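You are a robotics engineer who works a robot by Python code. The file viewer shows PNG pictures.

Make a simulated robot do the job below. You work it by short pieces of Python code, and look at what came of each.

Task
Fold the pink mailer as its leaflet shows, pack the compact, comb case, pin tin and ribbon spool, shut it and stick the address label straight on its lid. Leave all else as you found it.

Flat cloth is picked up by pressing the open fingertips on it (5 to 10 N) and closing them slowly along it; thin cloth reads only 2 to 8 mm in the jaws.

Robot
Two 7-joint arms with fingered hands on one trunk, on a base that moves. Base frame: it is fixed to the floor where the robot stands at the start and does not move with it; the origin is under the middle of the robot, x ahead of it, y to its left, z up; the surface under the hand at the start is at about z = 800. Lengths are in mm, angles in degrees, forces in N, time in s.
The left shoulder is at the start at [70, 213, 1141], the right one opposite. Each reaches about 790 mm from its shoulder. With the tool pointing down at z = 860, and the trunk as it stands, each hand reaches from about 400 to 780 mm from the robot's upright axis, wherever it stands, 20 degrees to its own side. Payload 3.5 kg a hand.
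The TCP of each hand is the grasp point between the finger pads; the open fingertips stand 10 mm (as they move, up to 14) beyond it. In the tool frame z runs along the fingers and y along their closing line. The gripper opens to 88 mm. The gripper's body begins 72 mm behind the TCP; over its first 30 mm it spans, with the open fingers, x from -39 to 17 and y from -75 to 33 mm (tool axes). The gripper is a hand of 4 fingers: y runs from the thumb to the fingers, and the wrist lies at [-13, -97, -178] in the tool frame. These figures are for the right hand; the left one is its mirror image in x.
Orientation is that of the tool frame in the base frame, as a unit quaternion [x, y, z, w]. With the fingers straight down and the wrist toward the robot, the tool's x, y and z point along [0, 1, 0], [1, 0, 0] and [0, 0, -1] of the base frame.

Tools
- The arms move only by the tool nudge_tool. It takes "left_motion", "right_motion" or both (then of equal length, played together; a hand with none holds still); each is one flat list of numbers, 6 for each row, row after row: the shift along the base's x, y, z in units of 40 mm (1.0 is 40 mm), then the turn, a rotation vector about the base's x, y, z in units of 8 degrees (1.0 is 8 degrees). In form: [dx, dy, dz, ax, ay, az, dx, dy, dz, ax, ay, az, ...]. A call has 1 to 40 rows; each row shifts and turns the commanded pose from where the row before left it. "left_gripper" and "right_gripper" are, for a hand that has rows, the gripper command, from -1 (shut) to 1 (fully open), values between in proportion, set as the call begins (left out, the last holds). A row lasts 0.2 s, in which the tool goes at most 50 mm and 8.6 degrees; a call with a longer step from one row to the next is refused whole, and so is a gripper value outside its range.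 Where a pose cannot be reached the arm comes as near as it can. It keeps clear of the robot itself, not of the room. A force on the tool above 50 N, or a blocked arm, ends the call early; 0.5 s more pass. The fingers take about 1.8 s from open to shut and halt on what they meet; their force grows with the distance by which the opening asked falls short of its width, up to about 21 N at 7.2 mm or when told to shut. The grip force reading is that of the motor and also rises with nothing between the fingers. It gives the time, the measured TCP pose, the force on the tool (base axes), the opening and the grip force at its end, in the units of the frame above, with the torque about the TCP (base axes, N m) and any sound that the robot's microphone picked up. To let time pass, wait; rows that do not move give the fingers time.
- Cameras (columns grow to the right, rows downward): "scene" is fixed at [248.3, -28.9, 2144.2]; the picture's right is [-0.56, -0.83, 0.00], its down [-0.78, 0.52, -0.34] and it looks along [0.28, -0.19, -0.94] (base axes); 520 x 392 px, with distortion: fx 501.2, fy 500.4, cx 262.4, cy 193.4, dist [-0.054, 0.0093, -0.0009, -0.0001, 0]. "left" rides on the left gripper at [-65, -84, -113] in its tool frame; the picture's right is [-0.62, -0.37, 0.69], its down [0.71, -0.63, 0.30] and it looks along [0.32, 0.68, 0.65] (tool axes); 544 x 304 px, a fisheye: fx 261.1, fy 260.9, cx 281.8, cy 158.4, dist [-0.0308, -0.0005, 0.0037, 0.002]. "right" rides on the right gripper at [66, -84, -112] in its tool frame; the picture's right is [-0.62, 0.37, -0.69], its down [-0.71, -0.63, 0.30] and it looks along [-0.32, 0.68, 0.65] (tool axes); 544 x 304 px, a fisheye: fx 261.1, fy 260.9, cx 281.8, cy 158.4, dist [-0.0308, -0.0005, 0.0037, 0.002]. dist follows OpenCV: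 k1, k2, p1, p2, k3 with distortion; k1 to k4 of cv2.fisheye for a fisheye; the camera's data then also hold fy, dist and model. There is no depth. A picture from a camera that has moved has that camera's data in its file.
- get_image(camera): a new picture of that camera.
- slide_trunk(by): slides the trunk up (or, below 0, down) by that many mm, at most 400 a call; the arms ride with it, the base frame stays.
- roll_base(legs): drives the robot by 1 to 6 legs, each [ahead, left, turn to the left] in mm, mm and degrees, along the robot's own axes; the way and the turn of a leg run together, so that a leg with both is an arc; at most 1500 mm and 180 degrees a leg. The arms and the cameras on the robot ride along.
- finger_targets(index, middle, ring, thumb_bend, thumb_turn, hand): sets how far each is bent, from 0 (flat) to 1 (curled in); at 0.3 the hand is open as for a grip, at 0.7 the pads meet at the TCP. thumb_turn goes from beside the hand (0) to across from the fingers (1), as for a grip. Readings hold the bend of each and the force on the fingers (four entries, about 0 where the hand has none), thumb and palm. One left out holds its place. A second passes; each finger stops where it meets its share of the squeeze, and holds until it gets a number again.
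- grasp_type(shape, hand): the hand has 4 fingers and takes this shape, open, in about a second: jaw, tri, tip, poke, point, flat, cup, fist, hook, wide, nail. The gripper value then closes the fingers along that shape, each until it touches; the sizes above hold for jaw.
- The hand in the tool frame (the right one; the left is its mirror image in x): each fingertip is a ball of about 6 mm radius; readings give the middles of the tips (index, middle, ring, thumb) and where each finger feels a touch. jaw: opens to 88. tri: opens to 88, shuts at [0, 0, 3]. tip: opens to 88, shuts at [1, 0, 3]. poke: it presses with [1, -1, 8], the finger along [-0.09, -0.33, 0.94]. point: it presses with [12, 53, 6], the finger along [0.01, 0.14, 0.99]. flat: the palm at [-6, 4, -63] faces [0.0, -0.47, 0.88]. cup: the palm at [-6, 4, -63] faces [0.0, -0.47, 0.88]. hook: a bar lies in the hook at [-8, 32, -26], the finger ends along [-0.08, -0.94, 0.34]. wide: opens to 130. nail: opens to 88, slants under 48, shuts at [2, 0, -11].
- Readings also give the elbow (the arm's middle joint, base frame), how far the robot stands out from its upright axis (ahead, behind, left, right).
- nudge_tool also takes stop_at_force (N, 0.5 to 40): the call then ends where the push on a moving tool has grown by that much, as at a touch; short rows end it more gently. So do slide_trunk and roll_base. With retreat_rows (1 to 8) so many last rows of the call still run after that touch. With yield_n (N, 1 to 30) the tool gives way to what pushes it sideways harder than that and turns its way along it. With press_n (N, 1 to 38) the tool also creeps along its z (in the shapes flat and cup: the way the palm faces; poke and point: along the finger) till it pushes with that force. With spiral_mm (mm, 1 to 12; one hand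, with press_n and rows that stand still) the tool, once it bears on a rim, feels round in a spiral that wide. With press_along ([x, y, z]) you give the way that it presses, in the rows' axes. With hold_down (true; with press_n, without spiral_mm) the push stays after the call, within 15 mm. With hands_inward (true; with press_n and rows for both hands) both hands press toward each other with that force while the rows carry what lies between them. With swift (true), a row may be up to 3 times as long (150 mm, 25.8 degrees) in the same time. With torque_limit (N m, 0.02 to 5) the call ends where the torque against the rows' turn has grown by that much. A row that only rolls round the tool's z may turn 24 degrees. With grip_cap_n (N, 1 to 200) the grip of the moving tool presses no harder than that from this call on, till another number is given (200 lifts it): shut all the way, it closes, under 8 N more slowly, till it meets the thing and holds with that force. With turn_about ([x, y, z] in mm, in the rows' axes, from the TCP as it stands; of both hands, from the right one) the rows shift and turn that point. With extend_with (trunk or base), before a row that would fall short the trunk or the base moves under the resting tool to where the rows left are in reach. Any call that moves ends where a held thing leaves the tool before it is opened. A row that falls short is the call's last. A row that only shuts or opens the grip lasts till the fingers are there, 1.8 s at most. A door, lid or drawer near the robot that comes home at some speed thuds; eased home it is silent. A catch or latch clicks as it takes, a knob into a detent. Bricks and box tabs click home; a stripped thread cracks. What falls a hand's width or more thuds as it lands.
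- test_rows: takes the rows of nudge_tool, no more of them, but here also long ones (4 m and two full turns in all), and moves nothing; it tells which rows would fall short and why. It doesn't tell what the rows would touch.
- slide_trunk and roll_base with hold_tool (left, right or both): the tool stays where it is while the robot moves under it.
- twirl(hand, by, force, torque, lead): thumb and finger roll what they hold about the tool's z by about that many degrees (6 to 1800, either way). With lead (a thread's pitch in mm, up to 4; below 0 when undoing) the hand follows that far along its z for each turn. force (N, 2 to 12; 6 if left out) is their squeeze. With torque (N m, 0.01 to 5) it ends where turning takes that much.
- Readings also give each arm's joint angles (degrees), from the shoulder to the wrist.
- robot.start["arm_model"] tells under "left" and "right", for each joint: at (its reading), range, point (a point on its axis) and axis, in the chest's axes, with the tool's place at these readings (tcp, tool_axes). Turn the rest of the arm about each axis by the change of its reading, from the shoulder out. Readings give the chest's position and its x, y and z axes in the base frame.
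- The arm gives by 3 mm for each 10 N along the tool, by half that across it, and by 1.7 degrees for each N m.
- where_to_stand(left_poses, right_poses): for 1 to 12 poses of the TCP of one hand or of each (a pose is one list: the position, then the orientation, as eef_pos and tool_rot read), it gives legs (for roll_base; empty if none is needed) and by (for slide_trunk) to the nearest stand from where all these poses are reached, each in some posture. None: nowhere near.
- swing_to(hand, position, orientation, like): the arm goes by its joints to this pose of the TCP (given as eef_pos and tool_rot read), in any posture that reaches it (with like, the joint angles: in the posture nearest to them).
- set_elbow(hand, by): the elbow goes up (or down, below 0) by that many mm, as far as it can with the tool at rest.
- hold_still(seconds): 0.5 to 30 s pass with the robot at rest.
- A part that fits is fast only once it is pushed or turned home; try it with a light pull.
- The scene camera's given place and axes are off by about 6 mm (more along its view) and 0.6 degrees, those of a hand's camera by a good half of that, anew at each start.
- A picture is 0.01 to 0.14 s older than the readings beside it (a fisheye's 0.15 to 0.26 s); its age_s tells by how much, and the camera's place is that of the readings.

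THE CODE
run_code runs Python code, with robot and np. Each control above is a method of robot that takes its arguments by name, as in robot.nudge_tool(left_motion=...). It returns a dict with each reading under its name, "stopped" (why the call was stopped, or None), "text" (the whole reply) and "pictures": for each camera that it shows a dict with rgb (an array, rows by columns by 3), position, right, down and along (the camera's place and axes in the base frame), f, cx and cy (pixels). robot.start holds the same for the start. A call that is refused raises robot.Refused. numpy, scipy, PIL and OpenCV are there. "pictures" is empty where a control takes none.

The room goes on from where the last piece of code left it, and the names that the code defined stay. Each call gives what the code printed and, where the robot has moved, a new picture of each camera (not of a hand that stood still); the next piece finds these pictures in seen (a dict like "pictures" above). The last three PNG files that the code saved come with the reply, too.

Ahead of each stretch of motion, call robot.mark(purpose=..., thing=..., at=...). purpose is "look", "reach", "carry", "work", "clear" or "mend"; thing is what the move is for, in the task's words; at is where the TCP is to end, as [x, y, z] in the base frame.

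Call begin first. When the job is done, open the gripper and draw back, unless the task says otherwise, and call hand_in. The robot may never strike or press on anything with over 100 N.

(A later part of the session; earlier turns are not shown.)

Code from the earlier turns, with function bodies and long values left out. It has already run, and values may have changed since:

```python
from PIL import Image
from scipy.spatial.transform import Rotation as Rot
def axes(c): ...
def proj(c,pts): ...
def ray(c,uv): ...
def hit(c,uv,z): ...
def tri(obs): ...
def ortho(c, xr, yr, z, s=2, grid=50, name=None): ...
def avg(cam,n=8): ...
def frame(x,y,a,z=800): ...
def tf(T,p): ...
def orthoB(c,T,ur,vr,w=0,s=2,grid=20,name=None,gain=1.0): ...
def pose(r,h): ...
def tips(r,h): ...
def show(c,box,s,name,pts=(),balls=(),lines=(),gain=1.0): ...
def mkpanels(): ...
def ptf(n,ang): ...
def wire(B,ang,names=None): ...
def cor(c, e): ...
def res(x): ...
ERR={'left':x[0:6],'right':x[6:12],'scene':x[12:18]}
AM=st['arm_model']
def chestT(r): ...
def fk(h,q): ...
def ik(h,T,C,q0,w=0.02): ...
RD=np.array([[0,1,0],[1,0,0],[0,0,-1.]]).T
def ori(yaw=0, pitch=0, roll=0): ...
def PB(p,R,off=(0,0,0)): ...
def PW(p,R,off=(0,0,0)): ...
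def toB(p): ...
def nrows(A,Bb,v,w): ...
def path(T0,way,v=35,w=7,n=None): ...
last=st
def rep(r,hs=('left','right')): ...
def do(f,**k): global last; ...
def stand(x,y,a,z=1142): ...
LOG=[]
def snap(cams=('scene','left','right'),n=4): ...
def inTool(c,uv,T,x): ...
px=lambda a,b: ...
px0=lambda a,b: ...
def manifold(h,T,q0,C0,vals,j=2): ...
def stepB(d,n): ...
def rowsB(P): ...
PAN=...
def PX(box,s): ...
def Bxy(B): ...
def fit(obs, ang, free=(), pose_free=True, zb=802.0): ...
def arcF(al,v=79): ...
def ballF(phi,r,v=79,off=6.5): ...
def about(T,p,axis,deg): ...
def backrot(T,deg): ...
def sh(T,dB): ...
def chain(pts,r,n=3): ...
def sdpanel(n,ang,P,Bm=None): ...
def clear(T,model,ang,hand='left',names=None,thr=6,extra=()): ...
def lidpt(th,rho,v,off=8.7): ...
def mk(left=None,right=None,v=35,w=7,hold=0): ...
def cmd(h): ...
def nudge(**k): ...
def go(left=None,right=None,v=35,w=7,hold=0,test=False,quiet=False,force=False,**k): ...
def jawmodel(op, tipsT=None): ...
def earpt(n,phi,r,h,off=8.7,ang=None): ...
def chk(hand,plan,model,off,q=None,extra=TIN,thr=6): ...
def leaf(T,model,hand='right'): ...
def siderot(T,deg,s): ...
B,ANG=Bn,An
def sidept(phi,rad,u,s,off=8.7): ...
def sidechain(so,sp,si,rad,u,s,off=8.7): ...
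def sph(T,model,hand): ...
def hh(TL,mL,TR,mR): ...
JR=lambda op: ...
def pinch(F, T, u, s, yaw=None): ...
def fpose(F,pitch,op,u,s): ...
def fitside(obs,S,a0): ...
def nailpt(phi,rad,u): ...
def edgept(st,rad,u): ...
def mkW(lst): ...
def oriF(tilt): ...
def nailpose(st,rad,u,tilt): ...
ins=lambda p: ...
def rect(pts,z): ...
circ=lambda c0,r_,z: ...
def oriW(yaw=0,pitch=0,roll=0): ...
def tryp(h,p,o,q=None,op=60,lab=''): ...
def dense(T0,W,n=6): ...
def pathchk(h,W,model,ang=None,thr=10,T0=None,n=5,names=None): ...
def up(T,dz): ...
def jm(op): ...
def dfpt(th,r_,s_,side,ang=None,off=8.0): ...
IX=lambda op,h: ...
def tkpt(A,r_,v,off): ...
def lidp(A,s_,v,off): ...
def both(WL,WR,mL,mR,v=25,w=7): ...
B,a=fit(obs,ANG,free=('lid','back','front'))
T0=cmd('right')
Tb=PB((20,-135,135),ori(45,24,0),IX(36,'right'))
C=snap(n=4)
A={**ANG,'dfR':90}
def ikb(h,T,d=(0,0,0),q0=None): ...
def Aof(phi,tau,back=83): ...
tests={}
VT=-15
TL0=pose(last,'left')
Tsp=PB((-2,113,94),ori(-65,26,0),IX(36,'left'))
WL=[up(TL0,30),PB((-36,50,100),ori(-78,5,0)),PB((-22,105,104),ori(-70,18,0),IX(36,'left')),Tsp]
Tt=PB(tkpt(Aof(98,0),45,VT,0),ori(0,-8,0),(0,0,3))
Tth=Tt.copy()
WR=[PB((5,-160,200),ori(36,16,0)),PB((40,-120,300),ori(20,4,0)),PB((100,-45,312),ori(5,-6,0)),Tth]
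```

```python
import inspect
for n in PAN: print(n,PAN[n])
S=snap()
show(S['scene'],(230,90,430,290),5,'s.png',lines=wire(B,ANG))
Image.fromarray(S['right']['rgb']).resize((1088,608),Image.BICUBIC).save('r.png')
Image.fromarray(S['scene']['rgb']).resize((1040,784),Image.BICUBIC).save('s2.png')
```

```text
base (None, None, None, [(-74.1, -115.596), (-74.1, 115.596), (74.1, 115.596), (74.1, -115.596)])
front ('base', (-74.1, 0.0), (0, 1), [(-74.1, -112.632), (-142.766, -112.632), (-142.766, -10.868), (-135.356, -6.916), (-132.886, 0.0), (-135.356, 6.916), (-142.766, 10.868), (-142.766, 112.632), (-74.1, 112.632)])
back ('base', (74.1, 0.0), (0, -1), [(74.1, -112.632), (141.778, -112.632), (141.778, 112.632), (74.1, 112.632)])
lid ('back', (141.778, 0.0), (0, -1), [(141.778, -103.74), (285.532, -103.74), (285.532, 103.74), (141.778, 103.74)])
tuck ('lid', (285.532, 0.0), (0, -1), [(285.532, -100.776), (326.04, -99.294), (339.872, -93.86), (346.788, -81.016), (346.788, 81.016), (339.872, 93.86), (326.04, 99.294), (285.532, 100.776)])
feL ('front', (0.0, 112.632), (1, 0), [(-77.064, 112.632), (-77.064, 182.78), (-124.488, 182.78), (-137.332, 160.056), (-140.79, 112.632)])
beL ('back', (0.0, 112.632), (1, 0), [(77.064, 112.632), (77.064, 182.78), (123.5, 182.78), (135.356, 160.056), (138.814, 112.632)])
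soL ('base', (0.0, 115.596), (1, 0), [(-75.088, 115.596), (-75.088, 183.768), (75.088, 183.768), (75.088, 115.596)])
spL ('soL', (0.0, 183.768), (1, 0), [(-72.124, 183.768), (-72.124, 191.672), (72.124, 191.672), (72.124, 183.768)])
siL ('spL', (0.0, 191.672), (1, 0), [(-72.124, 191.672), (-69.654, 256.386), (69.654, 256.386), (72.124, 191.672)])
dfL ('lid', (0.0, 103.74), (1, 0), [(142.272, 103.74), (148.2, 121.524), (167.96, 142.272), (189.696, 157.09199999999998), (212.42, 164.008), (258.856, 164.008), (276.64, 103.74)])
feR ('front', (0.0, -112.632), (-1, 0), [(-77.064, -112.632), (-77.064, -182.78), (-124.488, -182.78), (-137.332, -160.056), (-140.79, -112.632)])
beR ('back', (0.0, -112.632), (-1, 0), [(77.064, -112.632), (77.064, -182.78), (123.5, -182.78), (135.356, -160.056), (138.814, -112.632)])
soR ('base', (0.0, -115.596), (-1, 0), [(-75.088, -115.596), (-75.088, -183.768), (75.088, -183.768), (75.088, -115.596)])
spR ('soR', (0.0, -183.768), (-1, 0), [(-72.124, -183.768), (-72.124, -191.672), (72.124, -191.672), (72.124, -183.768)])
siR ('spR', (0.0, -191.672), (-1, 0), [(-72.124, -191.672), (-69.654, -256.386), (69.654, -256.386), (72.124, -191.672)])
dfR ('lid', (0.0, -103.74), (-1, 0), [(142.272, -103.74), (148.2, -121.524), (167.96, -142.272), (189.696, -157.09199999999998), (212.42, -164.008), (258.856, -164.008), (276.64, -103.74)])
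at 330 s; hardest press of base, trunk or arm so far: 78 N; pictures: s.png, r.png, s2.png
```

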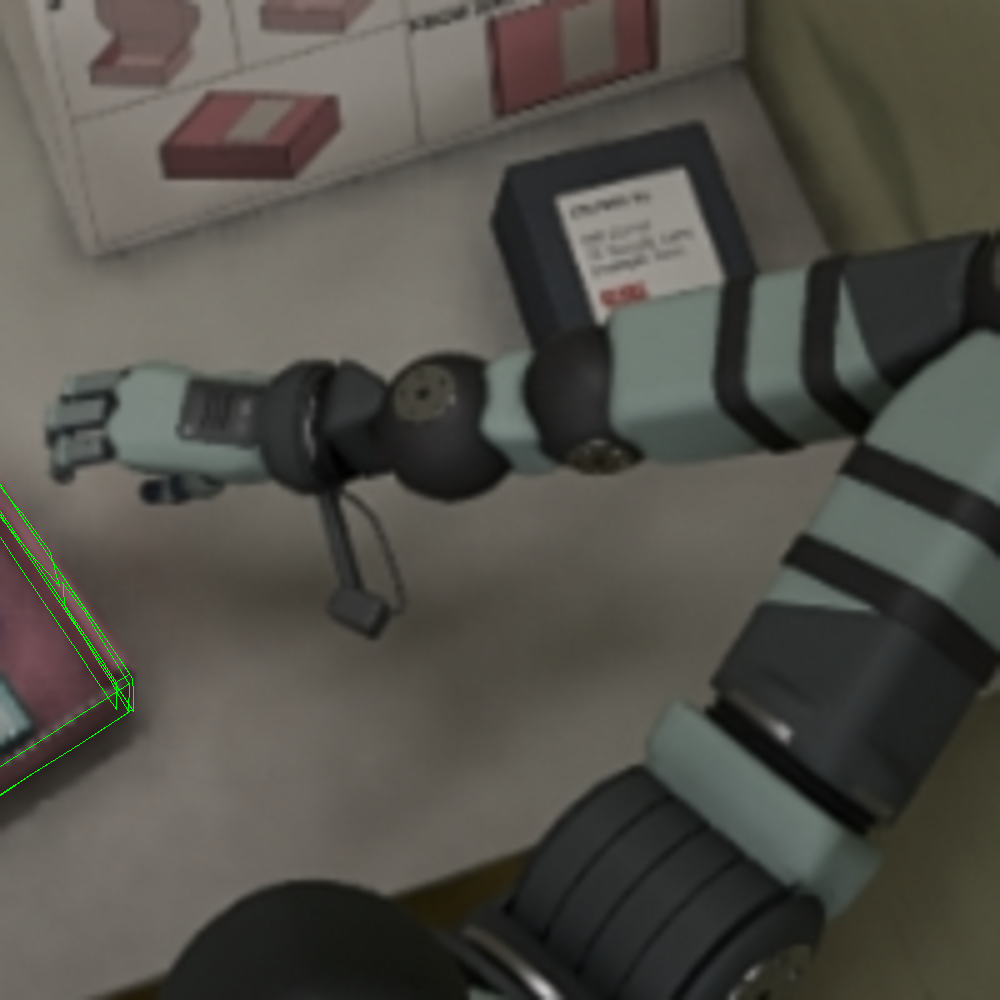

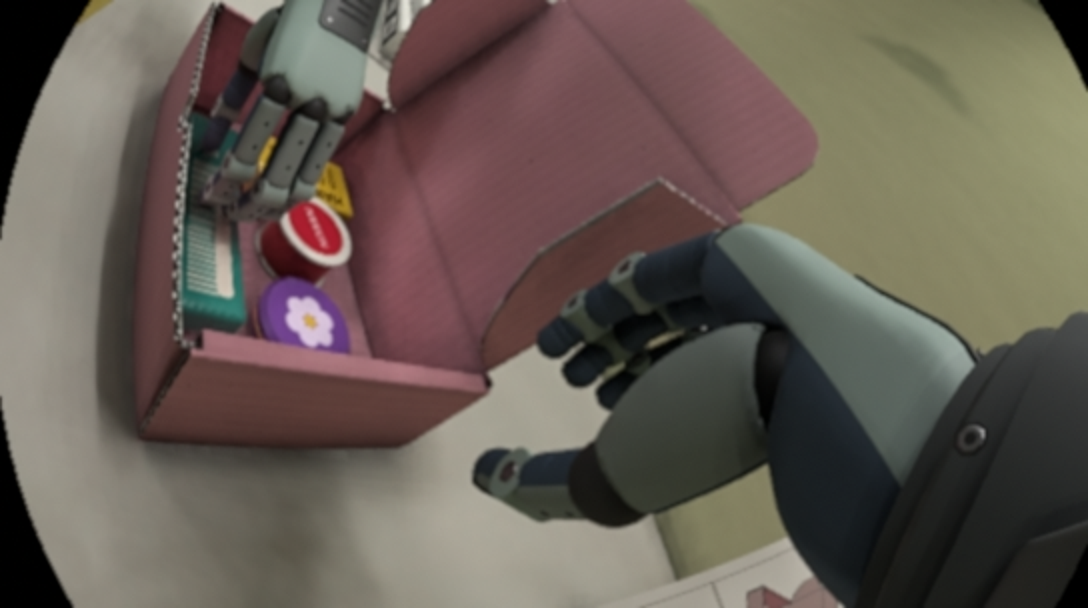

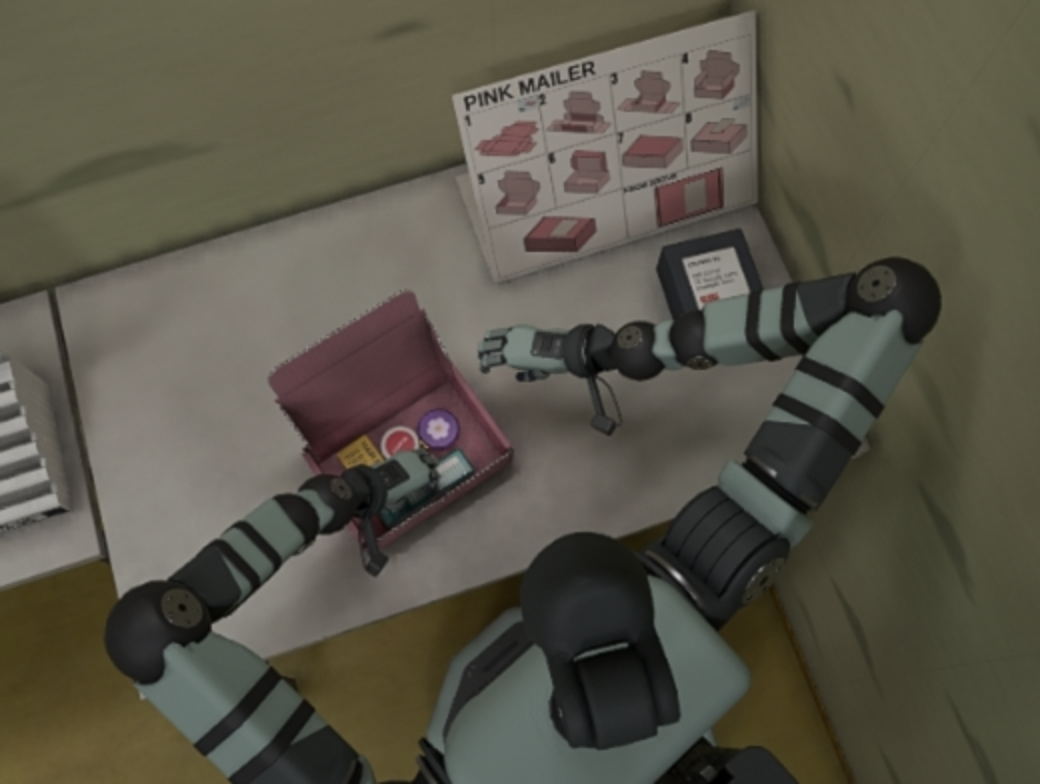

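```python
for T in WL: print(toB(T[:3,3]).round(1), Rot.from_matrix(B[:3,:3].T@T[:3,:3]@RD.T).as_euler('ZYX',degrees=True).round(1)*[1,-1,1])
print(toB(Tsp[:3,3]).round(1), toB(Tth[:3,3]).round(1), VT)
pathchk('left',WL,jm(36),thr=6)
go(left=WL,test=True)
print(last['robot x, y, heading'],last['stands out'],last['trunk travel left (down, up)'])
```

```text
[-41.3  20.9  57.3] [-83.    0.4   0.2]
[-36.  50. 100.] [-78.   5.   0.]
[-25.4 128.9  99. ] [-70.  18.   0.]
[ -7.  135.7  85.7] [-65.  26.   0.]
[ -7.  135.7  85.7] [116.2 -15.  299.4] -15
left 0.8 [582. -76. 859.] [117.  11.  39. 109.   2.  -9. -82.] 0.0 elb [ 486.  200. 1252.] []
left 1.8 [587. -47. 902.] [122.  21.  38. 115.   1. -10. -81.] 0.0 elb [ 458.  246. 1273.] []
left 2.8 [598.  32. 901.] [120.  41.  29. 117.  -9. -12. -94.] 0.0 elb [ 408.  336. 1235.] []
left 3.8 [616.  39. 888.] [112.  45.  30. 114. -18. -11. -98.] 0.0 elb [ 405.  351. 1199.] []
7 every row is in reach
[180.2, -91.0, 7.7] [468.0, 265.0, 310.0, 566.0] [-705.0, 135.0]
at 330 s; hardest press of base, trunk or arm so far: 78 N; pictures: scene
```

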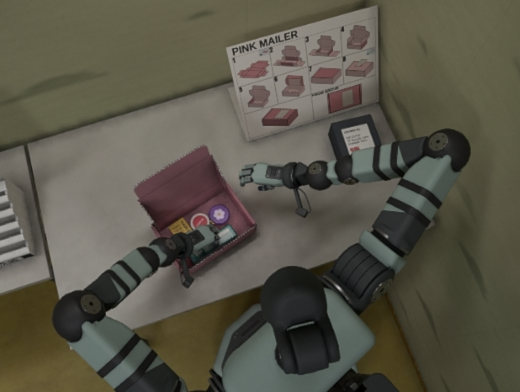

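```python
robot.mark(purpose='reach',thing='pink mailer (left wall, to hold it)',at=Tsp[:3,3].round().tolist())
r=go(left=WL,v=30)
if r['stopped']:
    r=go(left=WL,v=30)
```

```text
t 332.3 stopped: None
left W [614.7  38.8 883.6] B [ -8.3 135.7  81.6] ypr [-64.8  26.    0.1] F [0.1, 0.4, -0.4] open 36.8 ff [0.0, 0.1, 0.0, 0.0, 0.1, 0.0]
   tipsB [[-3.3, 113.4, 89.5], [10.3, 118.6, 90.0], [22.2, 125.2, 92.2], [-16.8, 153.9, 69.0]] q [111.6, 45.7, 30.0, 114.9, -17.9, -10.0, -98.7] elb [406.6, 351.9, 1197.3]
at 332 s; hardest press of base, trunk or arm so far: 78 N; pictures: scene, left
```

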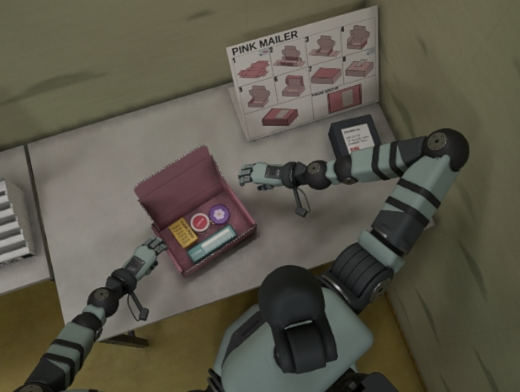

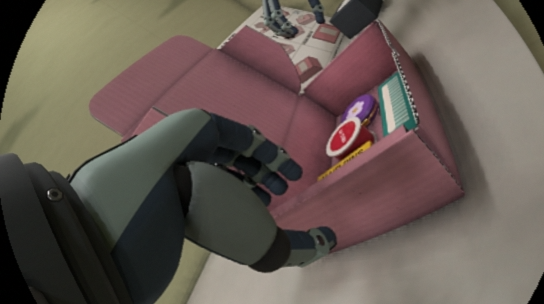

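```python
robot.mark(purpose='reach',thing='tuck flap of the pink mailer',at=Tth[:3,3].round().tolist())
r=do(robot.roll_base,legs=[[-140,55,0]],hold_tool='both');rep(r)
print(last['robot x, y, heading'],last['chest position'])
S=snap()
show(S['scene'],(110,120,290,300),5,'s.png',lines=wire(B,ANG))
show(S['left'],(0,0,544,304),2,'l.png',lines=wire(B,ANG))
show(S['right'],(0,0,544,304),2,'r.png',lines=wire(B,ANG))
```

```text
t 336.1 stopped: None
left W [612.7  40.  882.2] B [-10.3 136.9  80.2] ypr [-64.8  25.9   0. ] F [-0.3, -0.7, -0.6] open 36.8 ff [0.0, 0.0, 0.1, 0.1, 0.0, 0.0]
   tipsB [[-5.3, 114.6, 88.1], [8.3, 119.8, 88.6], [20.2, 126.4, 90.7], [-18.8, 155.1, 67.6]] q [98.9, 25.2, 41.8, 76.1, -19.6, -23.9, -82.0] elb [330.8, 311.0, 1163.3]
right W [ 630.5 -252.   928.7] B [   7.9 -155.1  126.7] ypr [45.3 24.  -0.1] F [-0.2, 0.3, 0.3] open 35.2 ff [0.1, 0.1, 0.1, 0.1, 0.0, 0.0]
   tipsB [[20.1, -136.0, 133.5], [31.0, -144.6, 134.3], [39.7, -155.9, 136.6], [-7.9, -170.1, 114.0]] q [130.9, 55.8, 12.5, 102.0, -16.7, -6.9, -78.9] elb [311.6, -477.9, 1232.7]
[33.8, -53.1, 7.9] [38.6, -59.1, 1140.9]
at 336 s; hardest press of base, trunk or arm so far: 78 N; pictures: scene, s.png, l.png, r.png
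```

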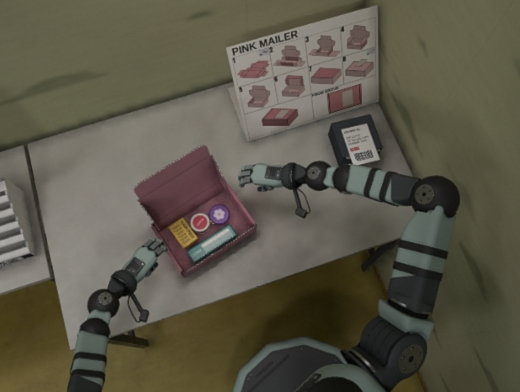

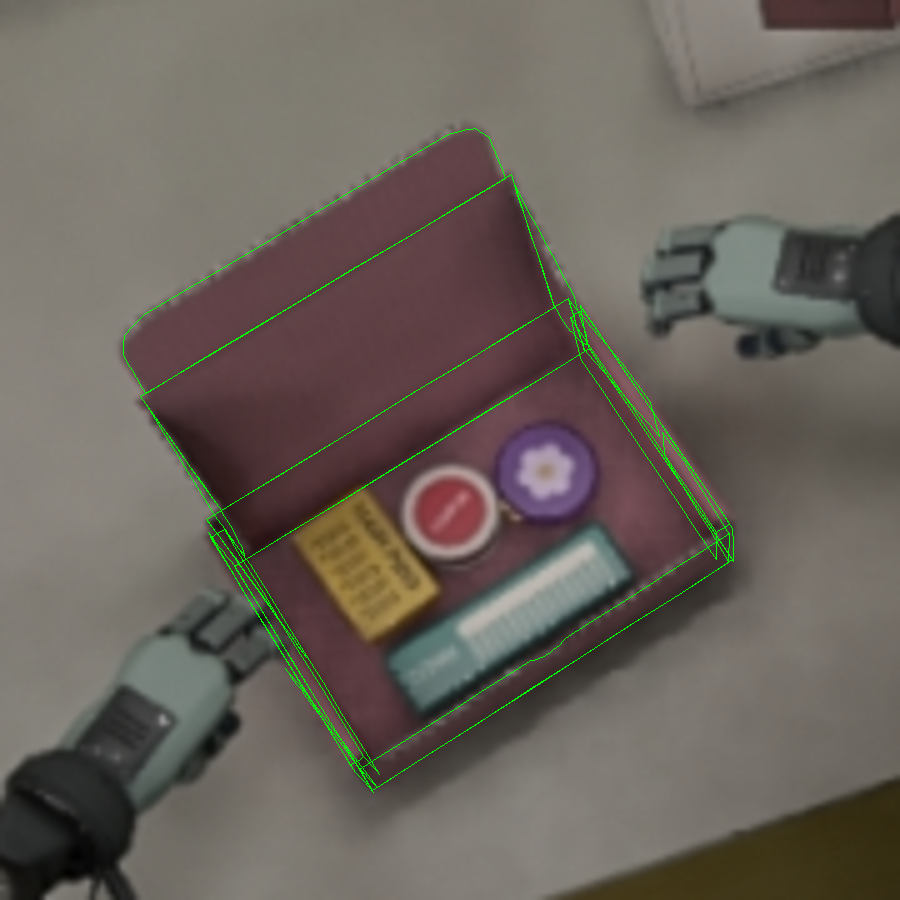

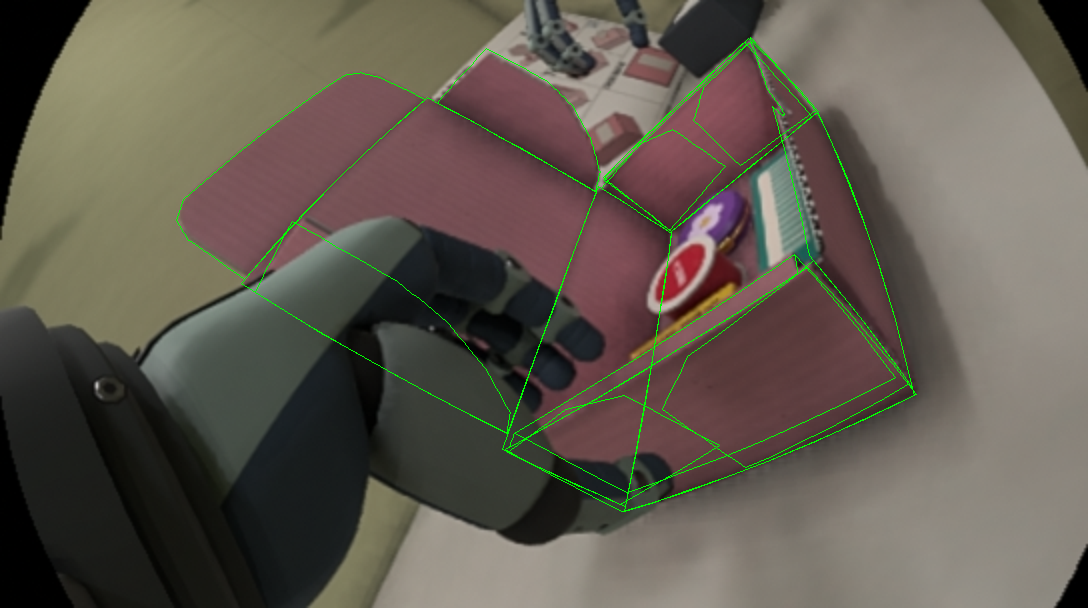

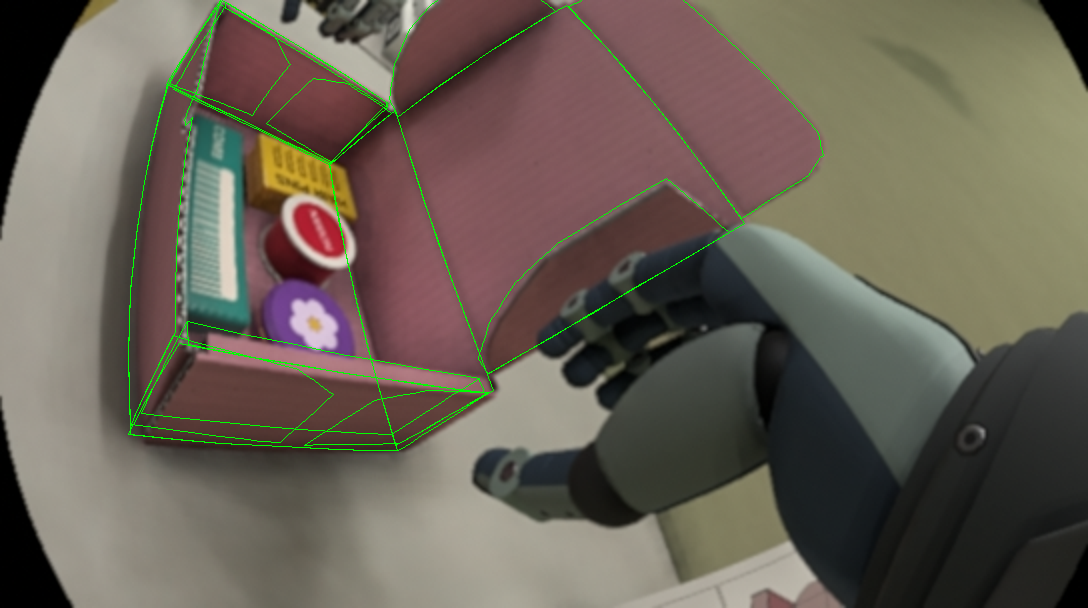

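```python
WR=[PB((30,-135,230),ori(32,14,0)),PB((85,-70,305),ori(12,0,0)),Tth]
pathchk('right',WR,jm(40),thr=12)
Tl=PB((-2,113,83),ori(-65,26,0),IX(36,'left'))
both([Tl],WR,jm(36),jm(40))
go(left=Tl,right=WR,test=True)
seq=[(98,0,-8),(97,10,13),(98,30,27),(100,50,36),(102,75,46),(103,100,55)]
WT=[PB(tkpt(Aof(p,t),45,VT,0),ori(0,pi,0),(0,0,3)) for p,t,pi in seq]
q=np.array(last['right_joint angles']);CH=chestT(last)
for T in dense(pose(last,'right'),WR,4): q,e,pp=ik('right',T,CH,q)
for (p,t,pi),T in zip(seq,WT):
    q,e,pp=ik('right',T,CH,q);print(p,t,pi,toB(T[:3,3]).round(),q.round(),round(e,1),pp[3].round(),clear(T,jm(4),Aof(p,t),'right',thr=4))
```

```text
right 0.8 [ 653. -232. 1032.] [147.  42.  17. 102.   8.  -6. -53.] 0.0 elb [ 305. -427. 1315.] []
right 1.8 [ 708. -167. 1107.] [140.  14.  25.  71.  29. -29. -26.] 0.0 elb [ 347. -287. 1345.] []
right 2.8 [ 739. -112. 1101.] [123.  -6.  14.  34.  33. -56. -14.] 0.0 elb [ 388. -185. 1275.] []
hand-hand [241, 242, 246, 252, 255, 255, 258, 262, 261, 252, 239, 227]
9 every row is in reach
98 0 -8 [110. -15. 258.] [124.  -3.  19.  46.  33. -45. -13.] 0.0 [ 387. -198. 1283.] ['index/tuck:0o', 'middle/tuck:0o', 'ring/tuck:0o', 'thumb/tuck:-0i']
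97 10 13 [ 98. -15. 259.] [138.   3.  23.  82.  29.  -5.  -1.] 0.0 [ 352. -232. 1341.] ['index/tuck:-0o', 'middle/tuck:-0o', 'ring/tuck:-1o', 'thumb/tuck:-0i']
98 30 27 [ 85. -15. 255.] [140.   2.  23.  97.  31.  20.   6.] 0.0 [ 342. -230. 1350.] ['index/tuck:0o', 'middle/tuck:0o', 'ring/tuck:-0o', 'thumb/tuck:-0i']
100 50 36 [ 78. -15. 247.] [138.   0.  23. 103.  35.  35.  14.] 0.0 [ 347. -219. 1344.] ['index/tuck:0o', 'middle/tuck:0o', 'ring/tuck:0o', 'thumb/tuck:-0i']
102 75 46 [ 71. -15. 232.] [132.  -2.  24. 106.  47.  52.  26.] 0.0 [ 365. -203. 1318.] ['index/tuck:-0o', 'middle/tuck:-0o', 'ring/tuck:1o', 'thumb/tuck:-1i']
103 100 55 [ 67. -15. 214.] [120.  -2.  29. 102.  70.  67.  42.] 0.0 [ 396. -198. 1266.] ['index/tuck:-1o', 'middle/tuck:-1o', 'ring/tuck:1o', 'thumb/tuck:-2i']
at 336 s; hardest press of base, trunk or arm so far: 78 N; pictures: scene
```

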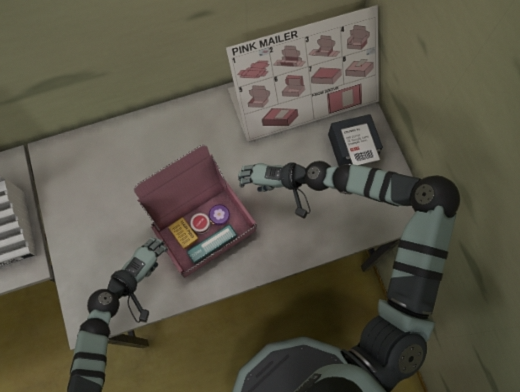

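```python
for seq in ([(98,0,-6),(97,10,13),(98,30,30),(100,50,44),(102,75,58),(103,100,70)],[(98,0,-6),(97,10,13),(98,30,30),(100,50,46),(102,75,63),(103,100,80)]):
    WT=[PB(tkpt(Aof(p,t),45,VT,0),ori(0,pi,0),(0,0,3)) for p,t,pi in seq]
    q=np.array(last['right_joint angles']);CH=chestT(last)
    for T in dense(pose(last,'right'),WR,4): q,e,pp=ik('right',T,CH,q)
    for (p,t,pi),T in zip(seq,WT):
        q,e,pp=ik('right',T,CH,q);print(p,t,pi,toB(T[:3,3]).round(),q.round(),round(e,1),pp[3].round(),clear(T,jm(4),Aof(p,t),'right',thr=-0.5), round(hh(Tl,jm(36),T,jm(4))))
    go(right=WR+WT,test=True)
print(AM['right']['range'])
```

```text
98 0 -6 [110. -15. 258.] [126.  -2.  20.  51.  32. -40. -11.] 0.0 [ 383. -203. 1292.] [] 205
97 10 13 [ 98. -15. 259.] [137.   3.  23.  82.  30.  -4.  -1.] 0.0 [ 352. -232. 1340.] ['ring/tuck:-1o'] 197
98 30 30 [ 85. -15. 255.] [140.   2.  23.  98.  32.  24.   8.] 0.0 [ 343. -228. 1349.] [] 170
100 50 44 [ 77. -15. 247.] [135.  -1.  23. 105.  42.  47.  21.] 0.0 [ 356. -209. 1331.] [] 138
102 75 58 [ 70. -15. 232.] [120.  -0.  32. 101.  74.  69.  42.] 0.0 [ 397. -205. 1266.] ['thumb/tuck:-1i'] 106
103 100 70 [ 67. -15. 213.] [101.  16.  51.  96.  70. 100.  17.] 0.0 [ 427. -279. 1181.] ['thumb/tuck:-1i'] 82
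21 every row is in reach
98 0 -6 [110. -15. 258.] [126.  -2.  20.  51.  32. -40. -11.] 0.0 [ 383. -203. 1292.] [] 205
97 10 13 [ 98. -15. 259.] [137.   3.  23.  82.  30.  -4.  -1.] 0.0 [ 352. -232. 1340.] ['ring/tuck:-1o'] 197
98 30 30 [ 85. -15. 255.] [140.   2.  23.  98.  32.  24.   8.] 0.0 [ 343. -228. 1349.] [] 170
100 50 46 [ 77. -15. 247.] [134.  -2.  24. 105.  44.  50.  22.] 0.0 [ 360. -207. 1327.] [] 134
102 75 63 [ 70. -15. 232.] [112.  17.  46. 103.  55.  87.   5.] 0.0 [ 415. -288. 1231.] [] 97
103 100 80 [ 67. -15. 212.] [101.  13.  41.  94.  49. 109.   7.] 0.0 [ 428. -264. 1177.] ['thumb/tuck:-1i'] 71
23 every row is in reach
[[-66.0, 170.0], [-23.0, 147.0], [-147.0, 147.0], [2.0, 144.0], [-84.0, 84.0], [-115.0, 115.0], [-172.0, 172.0]]
at 336 s; hardest press of base, trunk or arm so far: 78 N; pictures: scene
```

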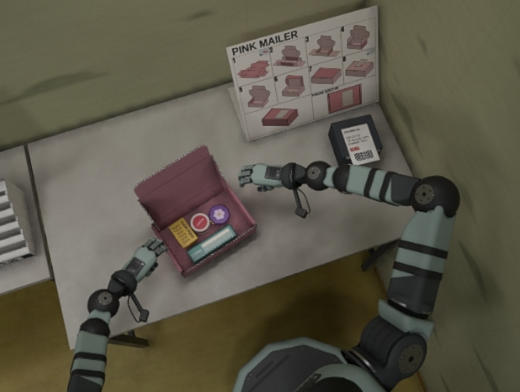

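```python
Tth=PB(tkpt(Aof(98,0),80,VT,0),ori(0,-5,0),(0,0,3))
WR=[PB((30,-135,230),ori(32,14,0)),PB((80,-75,300),ori(12,2,0)),Tth]
pathchk('right',WR,jm(40),thr=12)
robot.mark(purpose='reach',thing='tuck flap of the pink mailer',at=Tth[:3,3].round().tolist())
r=go(left=Tl,right=WR,v=35,right_gripper=2*40/88-1)
robot.mark(purpose='work',thing='pink mailer (hold it down by its left wall)',at=up(Tl,-5)[:3,3].round().tolist())
r=do(robot.nudge_tool,left_motion=[0]*6*5,press_n=22,press_along=[0,0,-1],hold_down=True);rep(r)
S=snap()
show(S['left'],(0,0,544,304),2,'l.png',lines=wire(B,ANG))
show(S['right'],(0,0,544,304),2,'r.png',lines=wire(B,ANG))
```

```text
right 0.8 [ 653. -232. 1032.] [147.  42.  17. 102.   8.  -6. -53.] 0.0 elb [ 305. -427. 1315.] []
right 1.8 [ 703. -172. 1102.] [141.  16.  26.  77.  29. -24. -26.] 0.0 elb [ 342. -300. 1349.] []
right 2.8 [ 738. -112. 1095.] [126.  -3.  21.  44.  36. -45. -16.] 0.0 elb [ 382. -197. 1292.] []
t 339.1 stopped: None
left W [614.8  40.5 877.3] B [ -8.2 137.4  75.3] ypr [-64.8  26.    0.1] F [0.0, 0.2, 0.7] open 36.8 ff [0.0, 0.0, 0.0, 0.0, 0.1, 0.0]
   tipsB [[-3.2, 115.1, 83.2], [10.4, 120.3, 83.7], [22.3, 126.9, 85.9], [-16.7, 155.6, 62.7]] q [97.8, 24.5, 42.0, 74.6, -20.0, -24.2, -82.0] elb [332.8, 304.8, 1158.2]
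right W [ 737.4 -115.2 1094.8] B [114.6 -18.1 292.8] ypr [-0.2 -4.7 -0.2] F [-0.2, -1.0, 0.5] open 38.8 ff [0.1, 0.0, 0.0, 0.1, 0.1, 0.0]
   tipsB [[140.2, -13.6, 287.7], [140.3, -26.9, 287.2], [140.5, -41.3, 290.0], [88.4, -17.4, 292.2]] q [127.5, -2.4, 21.4, 45.8, 36.7, -44.0, -15.9] elb [377.9, -203.0, 1299.5]
t 340.6 stopped: None
left W [614.4  43.9 867.5] B [ -8.6 140.8  65.5] ypr [-65.1  27.8   0.2] F [-5.7, 6.6, 20.6] open 37.6 ff [20.3, 0.0, 0.1, 0.0, 0.0, 0.0]
   tipsB [[-4.1, 116.1, 74.8], [9.8, 123.9, 74.6], [21.7, 130.5, 76.8], [-17.7, 159.7, 52.7]] q [94.3, 24.1, 42.6, 71.2, -22.8, -25.6, -82.6] elb [334.4, 300.8, 1139.7]
right W [ 734.9 -115.4 1095.7] B [112.1 -18.3 293.7] ypr [-0.2 -4.7 -0.2] F [-0.2, 0.1, 0.6] open 38.8 ff [0.0, 0.0, 0.1, 0.1, 0.0, 0.0]
   tipsB [[137.7, -13.8, 288.6], [137.8, -27.1, 288.1], [138.0, -41.5, 290.9], [85.9, -17.7, 293.1]] q [127.0, -2.5, 21.2, 45.2, 36.5, -44.3, -15.9] elb [379.9, -202.2, 1297.9]
  > left_mean force: [-2.49, 3.15, 10.67]
  > left_touch: [[-9.0, 28.1, 10.0], -, -, -]
  > right_mean force: [0.06, 0.15, -0.21]
  > heard: click, click
at 341 s; hardest press of base, trunk or arm so far: 78 N; pictures: scene, right, left, l.png, r.png
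```

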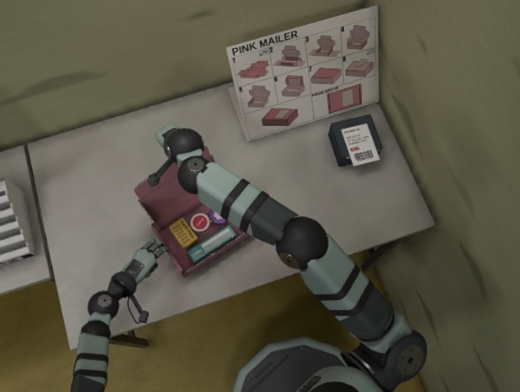

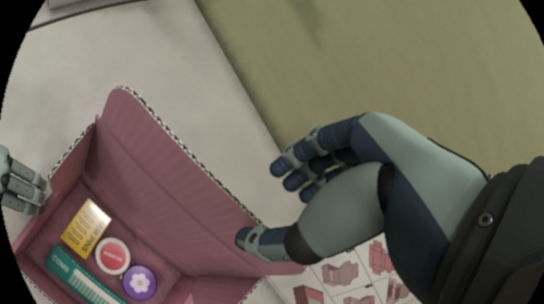

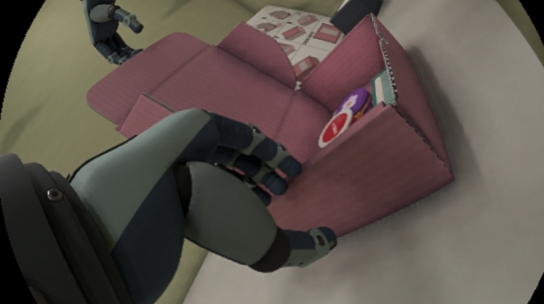

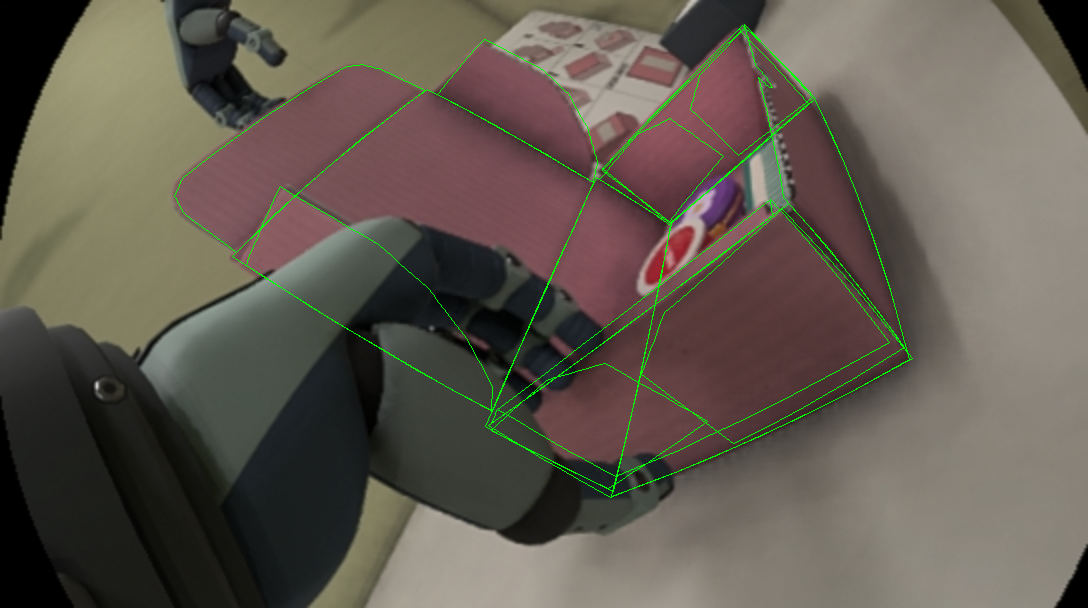

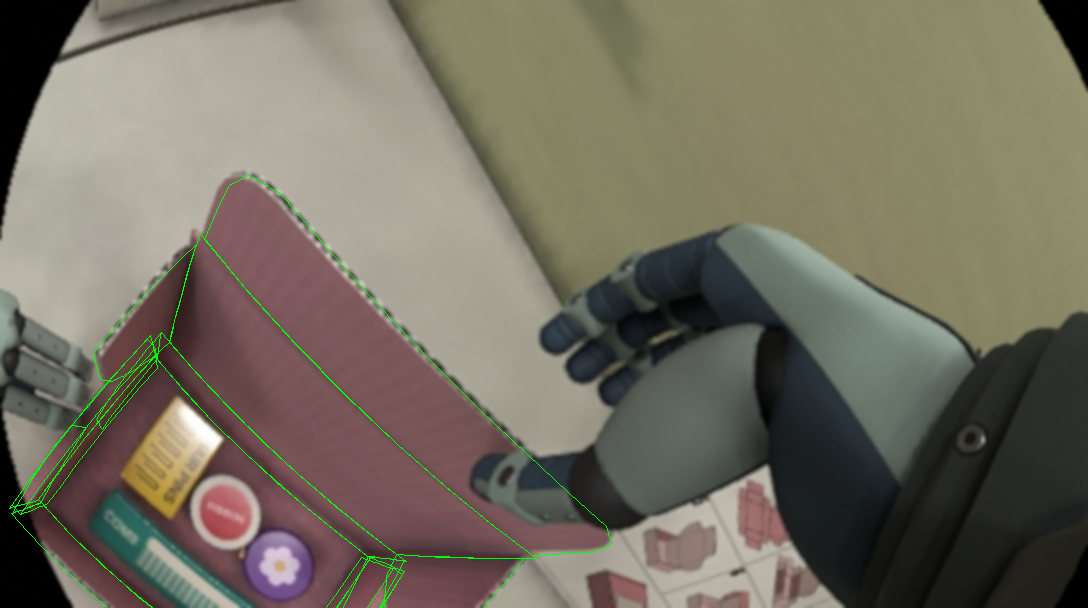

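```python
Trs=PB((-2,-111.5,84),ori(62,24,0),IX(39,'right'))
WR=[PB((60,-85,300),ori(15,4,0)),PB((-5,-140,200),ori(42,18,0)),up(Trs,25),Trs]
pathchk('right',WR,jm(39),thr=12)
go(right=WR,test=True)
print(clear(up(Trs,-10),jm(39),ANG,'right',thr=8))
for nm,c,ls in LOG[-6:]:
    print(nm,ls['clock'])
c=cor(LOG[-4][1],ERR['right']) if LOG[-4][0]=='right' else None
ls=[tf(B,[(-72,v,w),(72,v,w)]) for v,w in((-117,69.5),(-106.4,69.5),(-106.4,73))]
if c is not None: show(c,(60,130,270,240),5,'r.png',lines=ls)
```

```text
right 0.8 [ 683. -182. 1102.] [145.  20.  24.  84.  25. -21. -27.] 0.0 elb [ 321. -319. 1358.] []
right 1.8 [ 618. -237. 1002.] [147.  50.  10. 107.  -3.  -8. -67.] 0.0 elb [ 288. -457. 1291.] []
right 2.8 [ 614. -232.  903.] [119.  52.  17.  90. -25. -25. -83.] 0.0 elb [ 337. -456. 1208.] []
right 3.6 [ 614. -232.  883.] [114.  52.  18.  88. -27. -24. -84.] 0.0 elb [ 343. -453. 1195.] ['index/spR:11o', 'middle/spR:11o']
right 3.8 [ 614. -232.  878.] [113.  51.  18.  88. -28. -24. -84.] 0.0 elb [ 345. -453. 1192.] ['index/soR:9i', 'index/spR:6o', 'index/siR:9i', 'middle/soR:8o', 'middle/spR:6o', 'middle/siR:12i', 'ring/spR:11o']
11 every row is in reach
['index/soR:-0i', 'index/spR:-4o', 'index/siR:-0i', 'middle/soR:-2o', 'middle/spR:-3o', 'middle/siR:5i', 'ring/beR:8o', 'ring/soR:4o', 'ring/spR:5o']
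scene 336.1
left 336.1
right 336.1
scene 340.6
left 340.6
right 340.6
at 341 s; hardest press of base, trunk or arm so far: 78 N; pictures: scene, r.png
```

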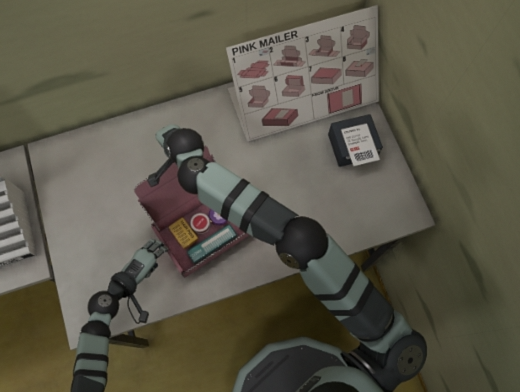

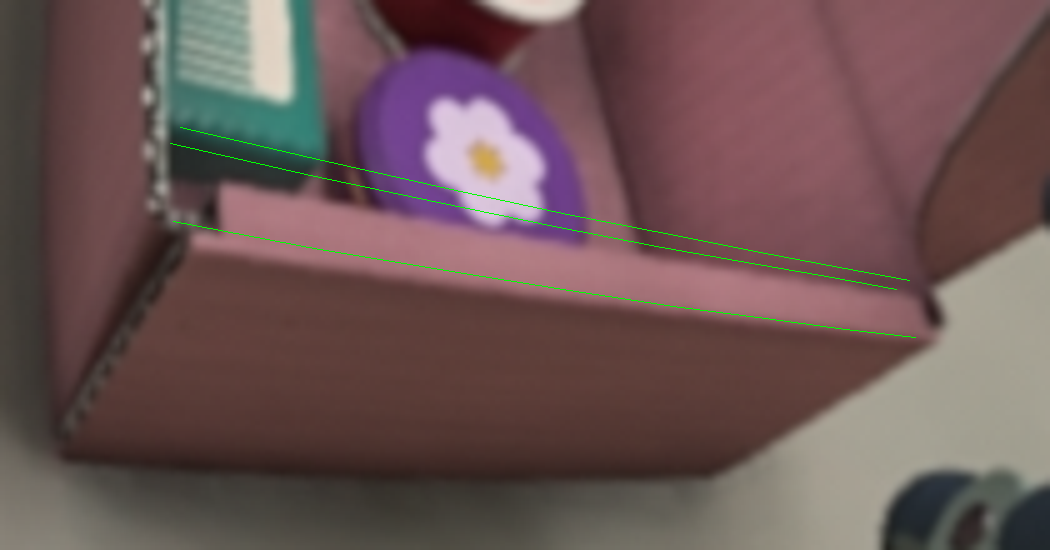

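```python
Trs=PB((-2,-113.5,86),ori(62,24,0),IX(39,'right'))
WR=[PB((60,-85,300),ori(15,4,0)),PB((-5,-140,200),ori(42,18,0)),up(Trs,25),Trs]
robot.mark(purpose='reach',thing='pink mailer (right wall, to press its tabs home)',at=Trs[:3,3].round().tolist())
r=go(right=WR,v=40)
S=snap()
ls=[tf(B,[(-72,s*v,w),(72,s*v,w)]) for v,w in((117,69.5),(106.4,69.5)) for s in(1,-1)]
show(S['left'],(272,0,544,200),4,'l.png',lines=ls)
show(S['right'],(0,0,272,200),4,'r.png',lines=ls)
show(S['scene'],(130,150,290,300),6,'s.png',lines=ls)
```

```text
t 344.1 stopped: None
right W [ 613.9 -231.4  877.8] B [  -8.7 -134.5   75.8] ypr [62.3 23.8 -0.1] F [0.0, -0.1, 0.7] open 38.8 ff [0.1, 0.0, 0.0, 0.0, 0.1, 0.0]
   tipsB [[-1.2, -110.3, 83.5], [10.8, -116.1, 83.1], [23.0, -123.8, 85.7], [-19.8, -154.4, 62.8]] q [113.2, 52.4, 20.4, 89.2, -24.9, -23.9, -86.0] elb [344.5, -457.5, 1188.8]
  > left_touch: [[-8.9, 25.0, 9.1], -, -, -]
at 344 s; hardest press of base, trunk or arm so far: 78 N; pictures: scene, right, left, l.png, r.png, s.png
```

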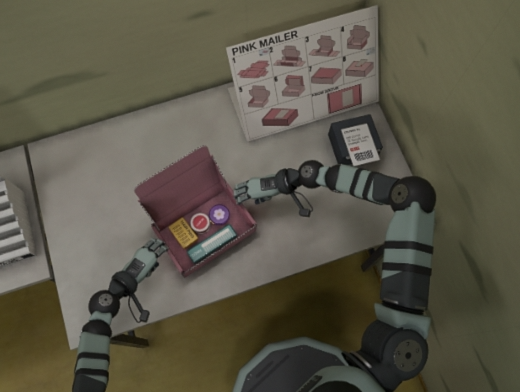

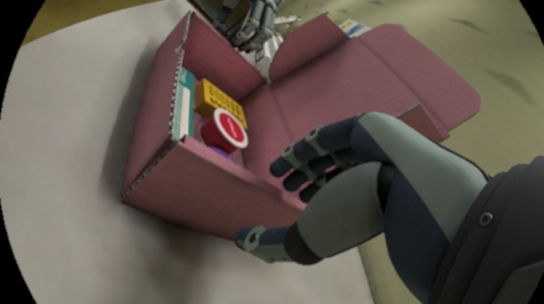

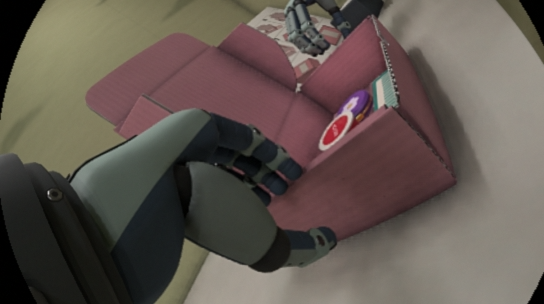

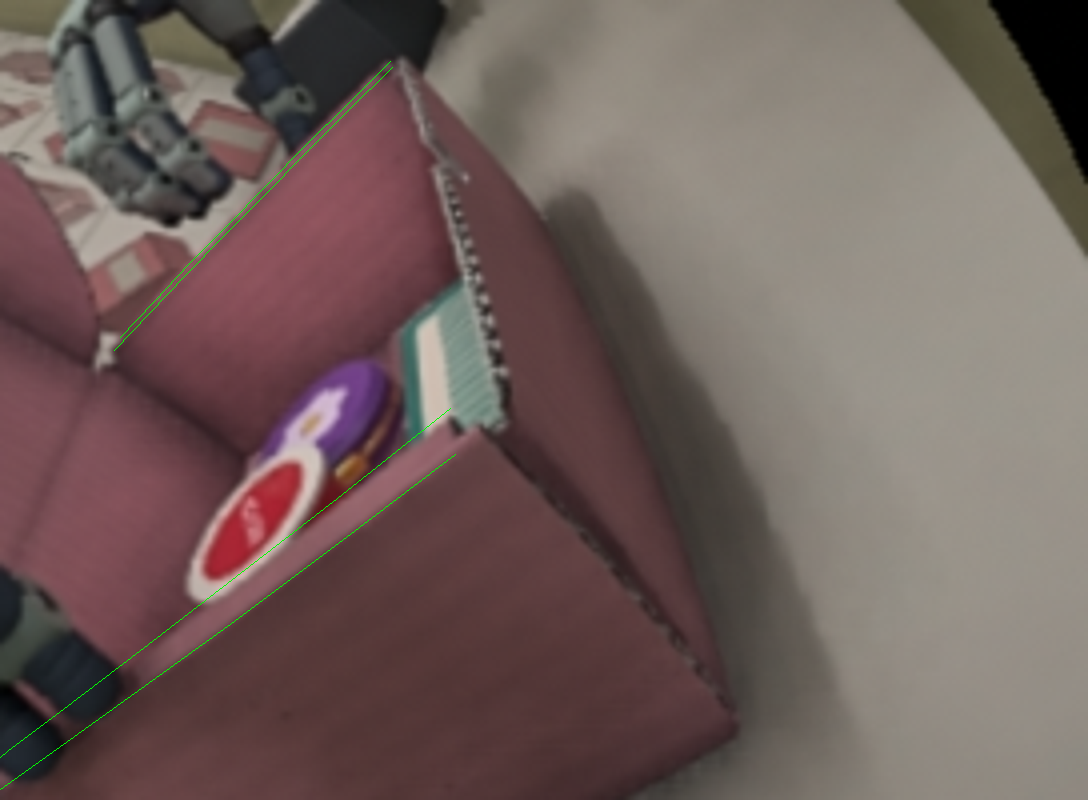

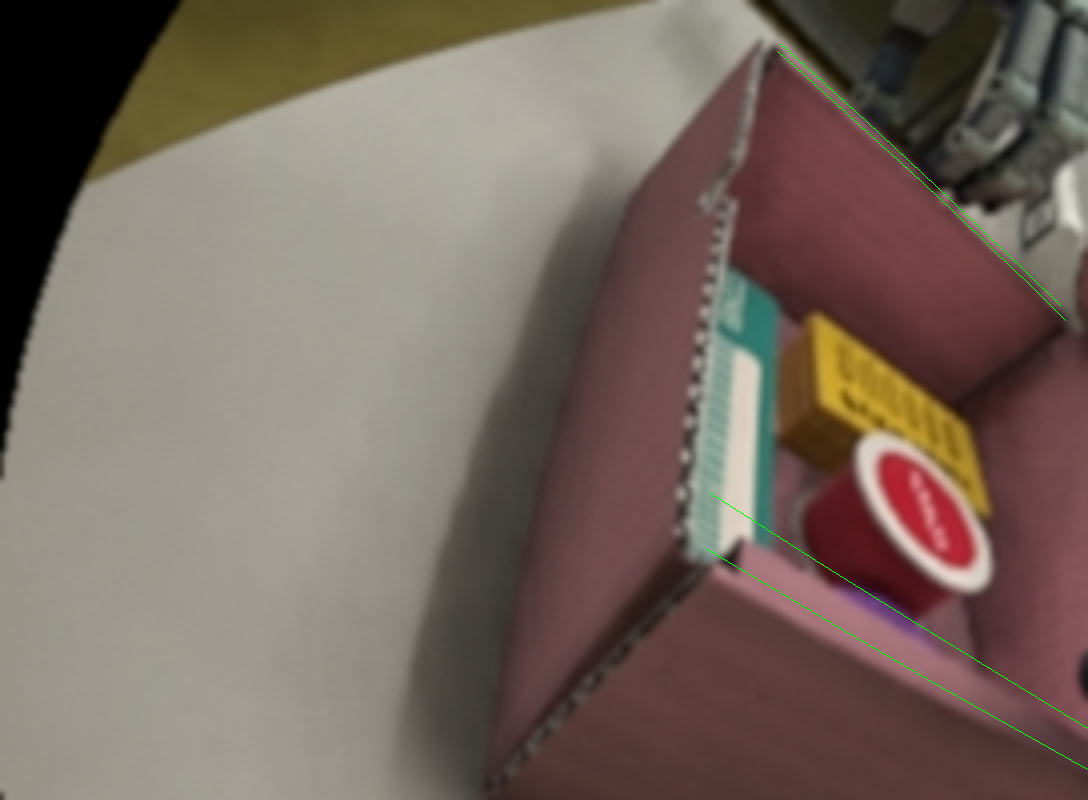

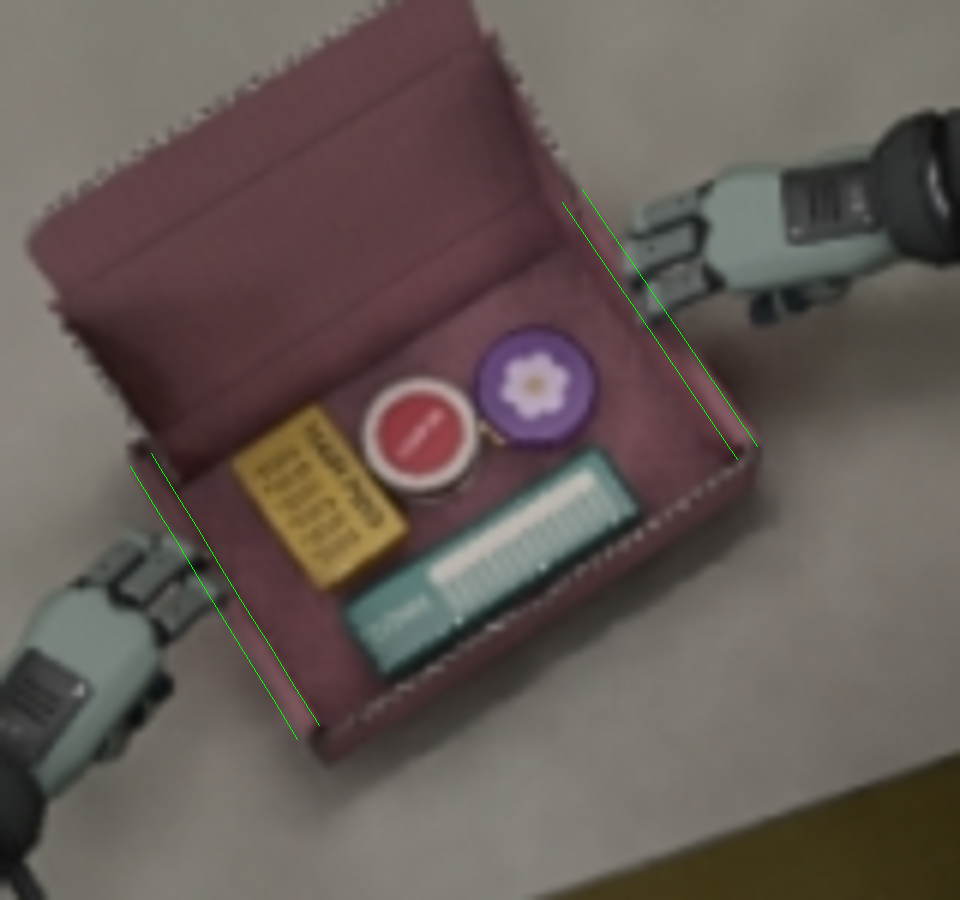

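```python
robot.mark(purpose='work',thing='pink mailer (press the right wall\'s tabs home)',at=up(pose(last,'right'),-9)[:3,3].round().tolist())
r=nudge(right_motion=[0,-0.04,0,0,0,0]+[0]*6*5,press_n=22,press_along=[0,0,-1]);rep(r)
```

```text
t 345.8 stopped: None
left W [615.   42.  868.2] B [ -8.  138.9  66.2] ypr [-65.2  28.1   0.7] F [-0.7, 5.6, 20.7] open 36.1 ff [20.8, 0.0, 0.1, 0.0, 0.0, 0.0]
   tipsB [[-1.9, 114.8, 74.6], [10.3, 122.0, 75.6], [22.2, 128.7, 77.8], [-17.0, 157.7, 53.2]] q [93.4, 23.8, 42.9, 69.9, -23.2, -25.8, -82.4] elb [333.3, 300.4, 1137.0]
right W [ 615.  -231.5  868.7] B [  -7.6 -134.6   66.7] ypr [63.  25.8 -1.1] F [-5.4, -3.6, 20.7] open 40.4 ff [1.8, 19.6, 0.0, 0.0, 0.0, 0.0]
   tipsB [[-0.5, -110.6, 75.2], [11.6, -116.3, 77.3], [23.7, -124.0, 77.8], [-18.7, -155.2, 52.0]] q [108.7, 52.3, 22.0, 86.5, -28.7, -24.1, -86.8] elb [345.9, -459.3, 1176.6]
  > left_mean force: [-2.74, 4.76, 20.42]
  > left_touch: [[-7.8, 27.3, 10.7], -, -, -]
  > right_mean force: [-2.88, -2.35, 14.39]
  > right_touch: [[4.7, 24.0, 7.8], [-6.5, 26.2, 9.6], -, -]
  > heard: click, click
at 346 s; hardest press of base, trunk or arm so far: 78 N; pictures: scene, right
```

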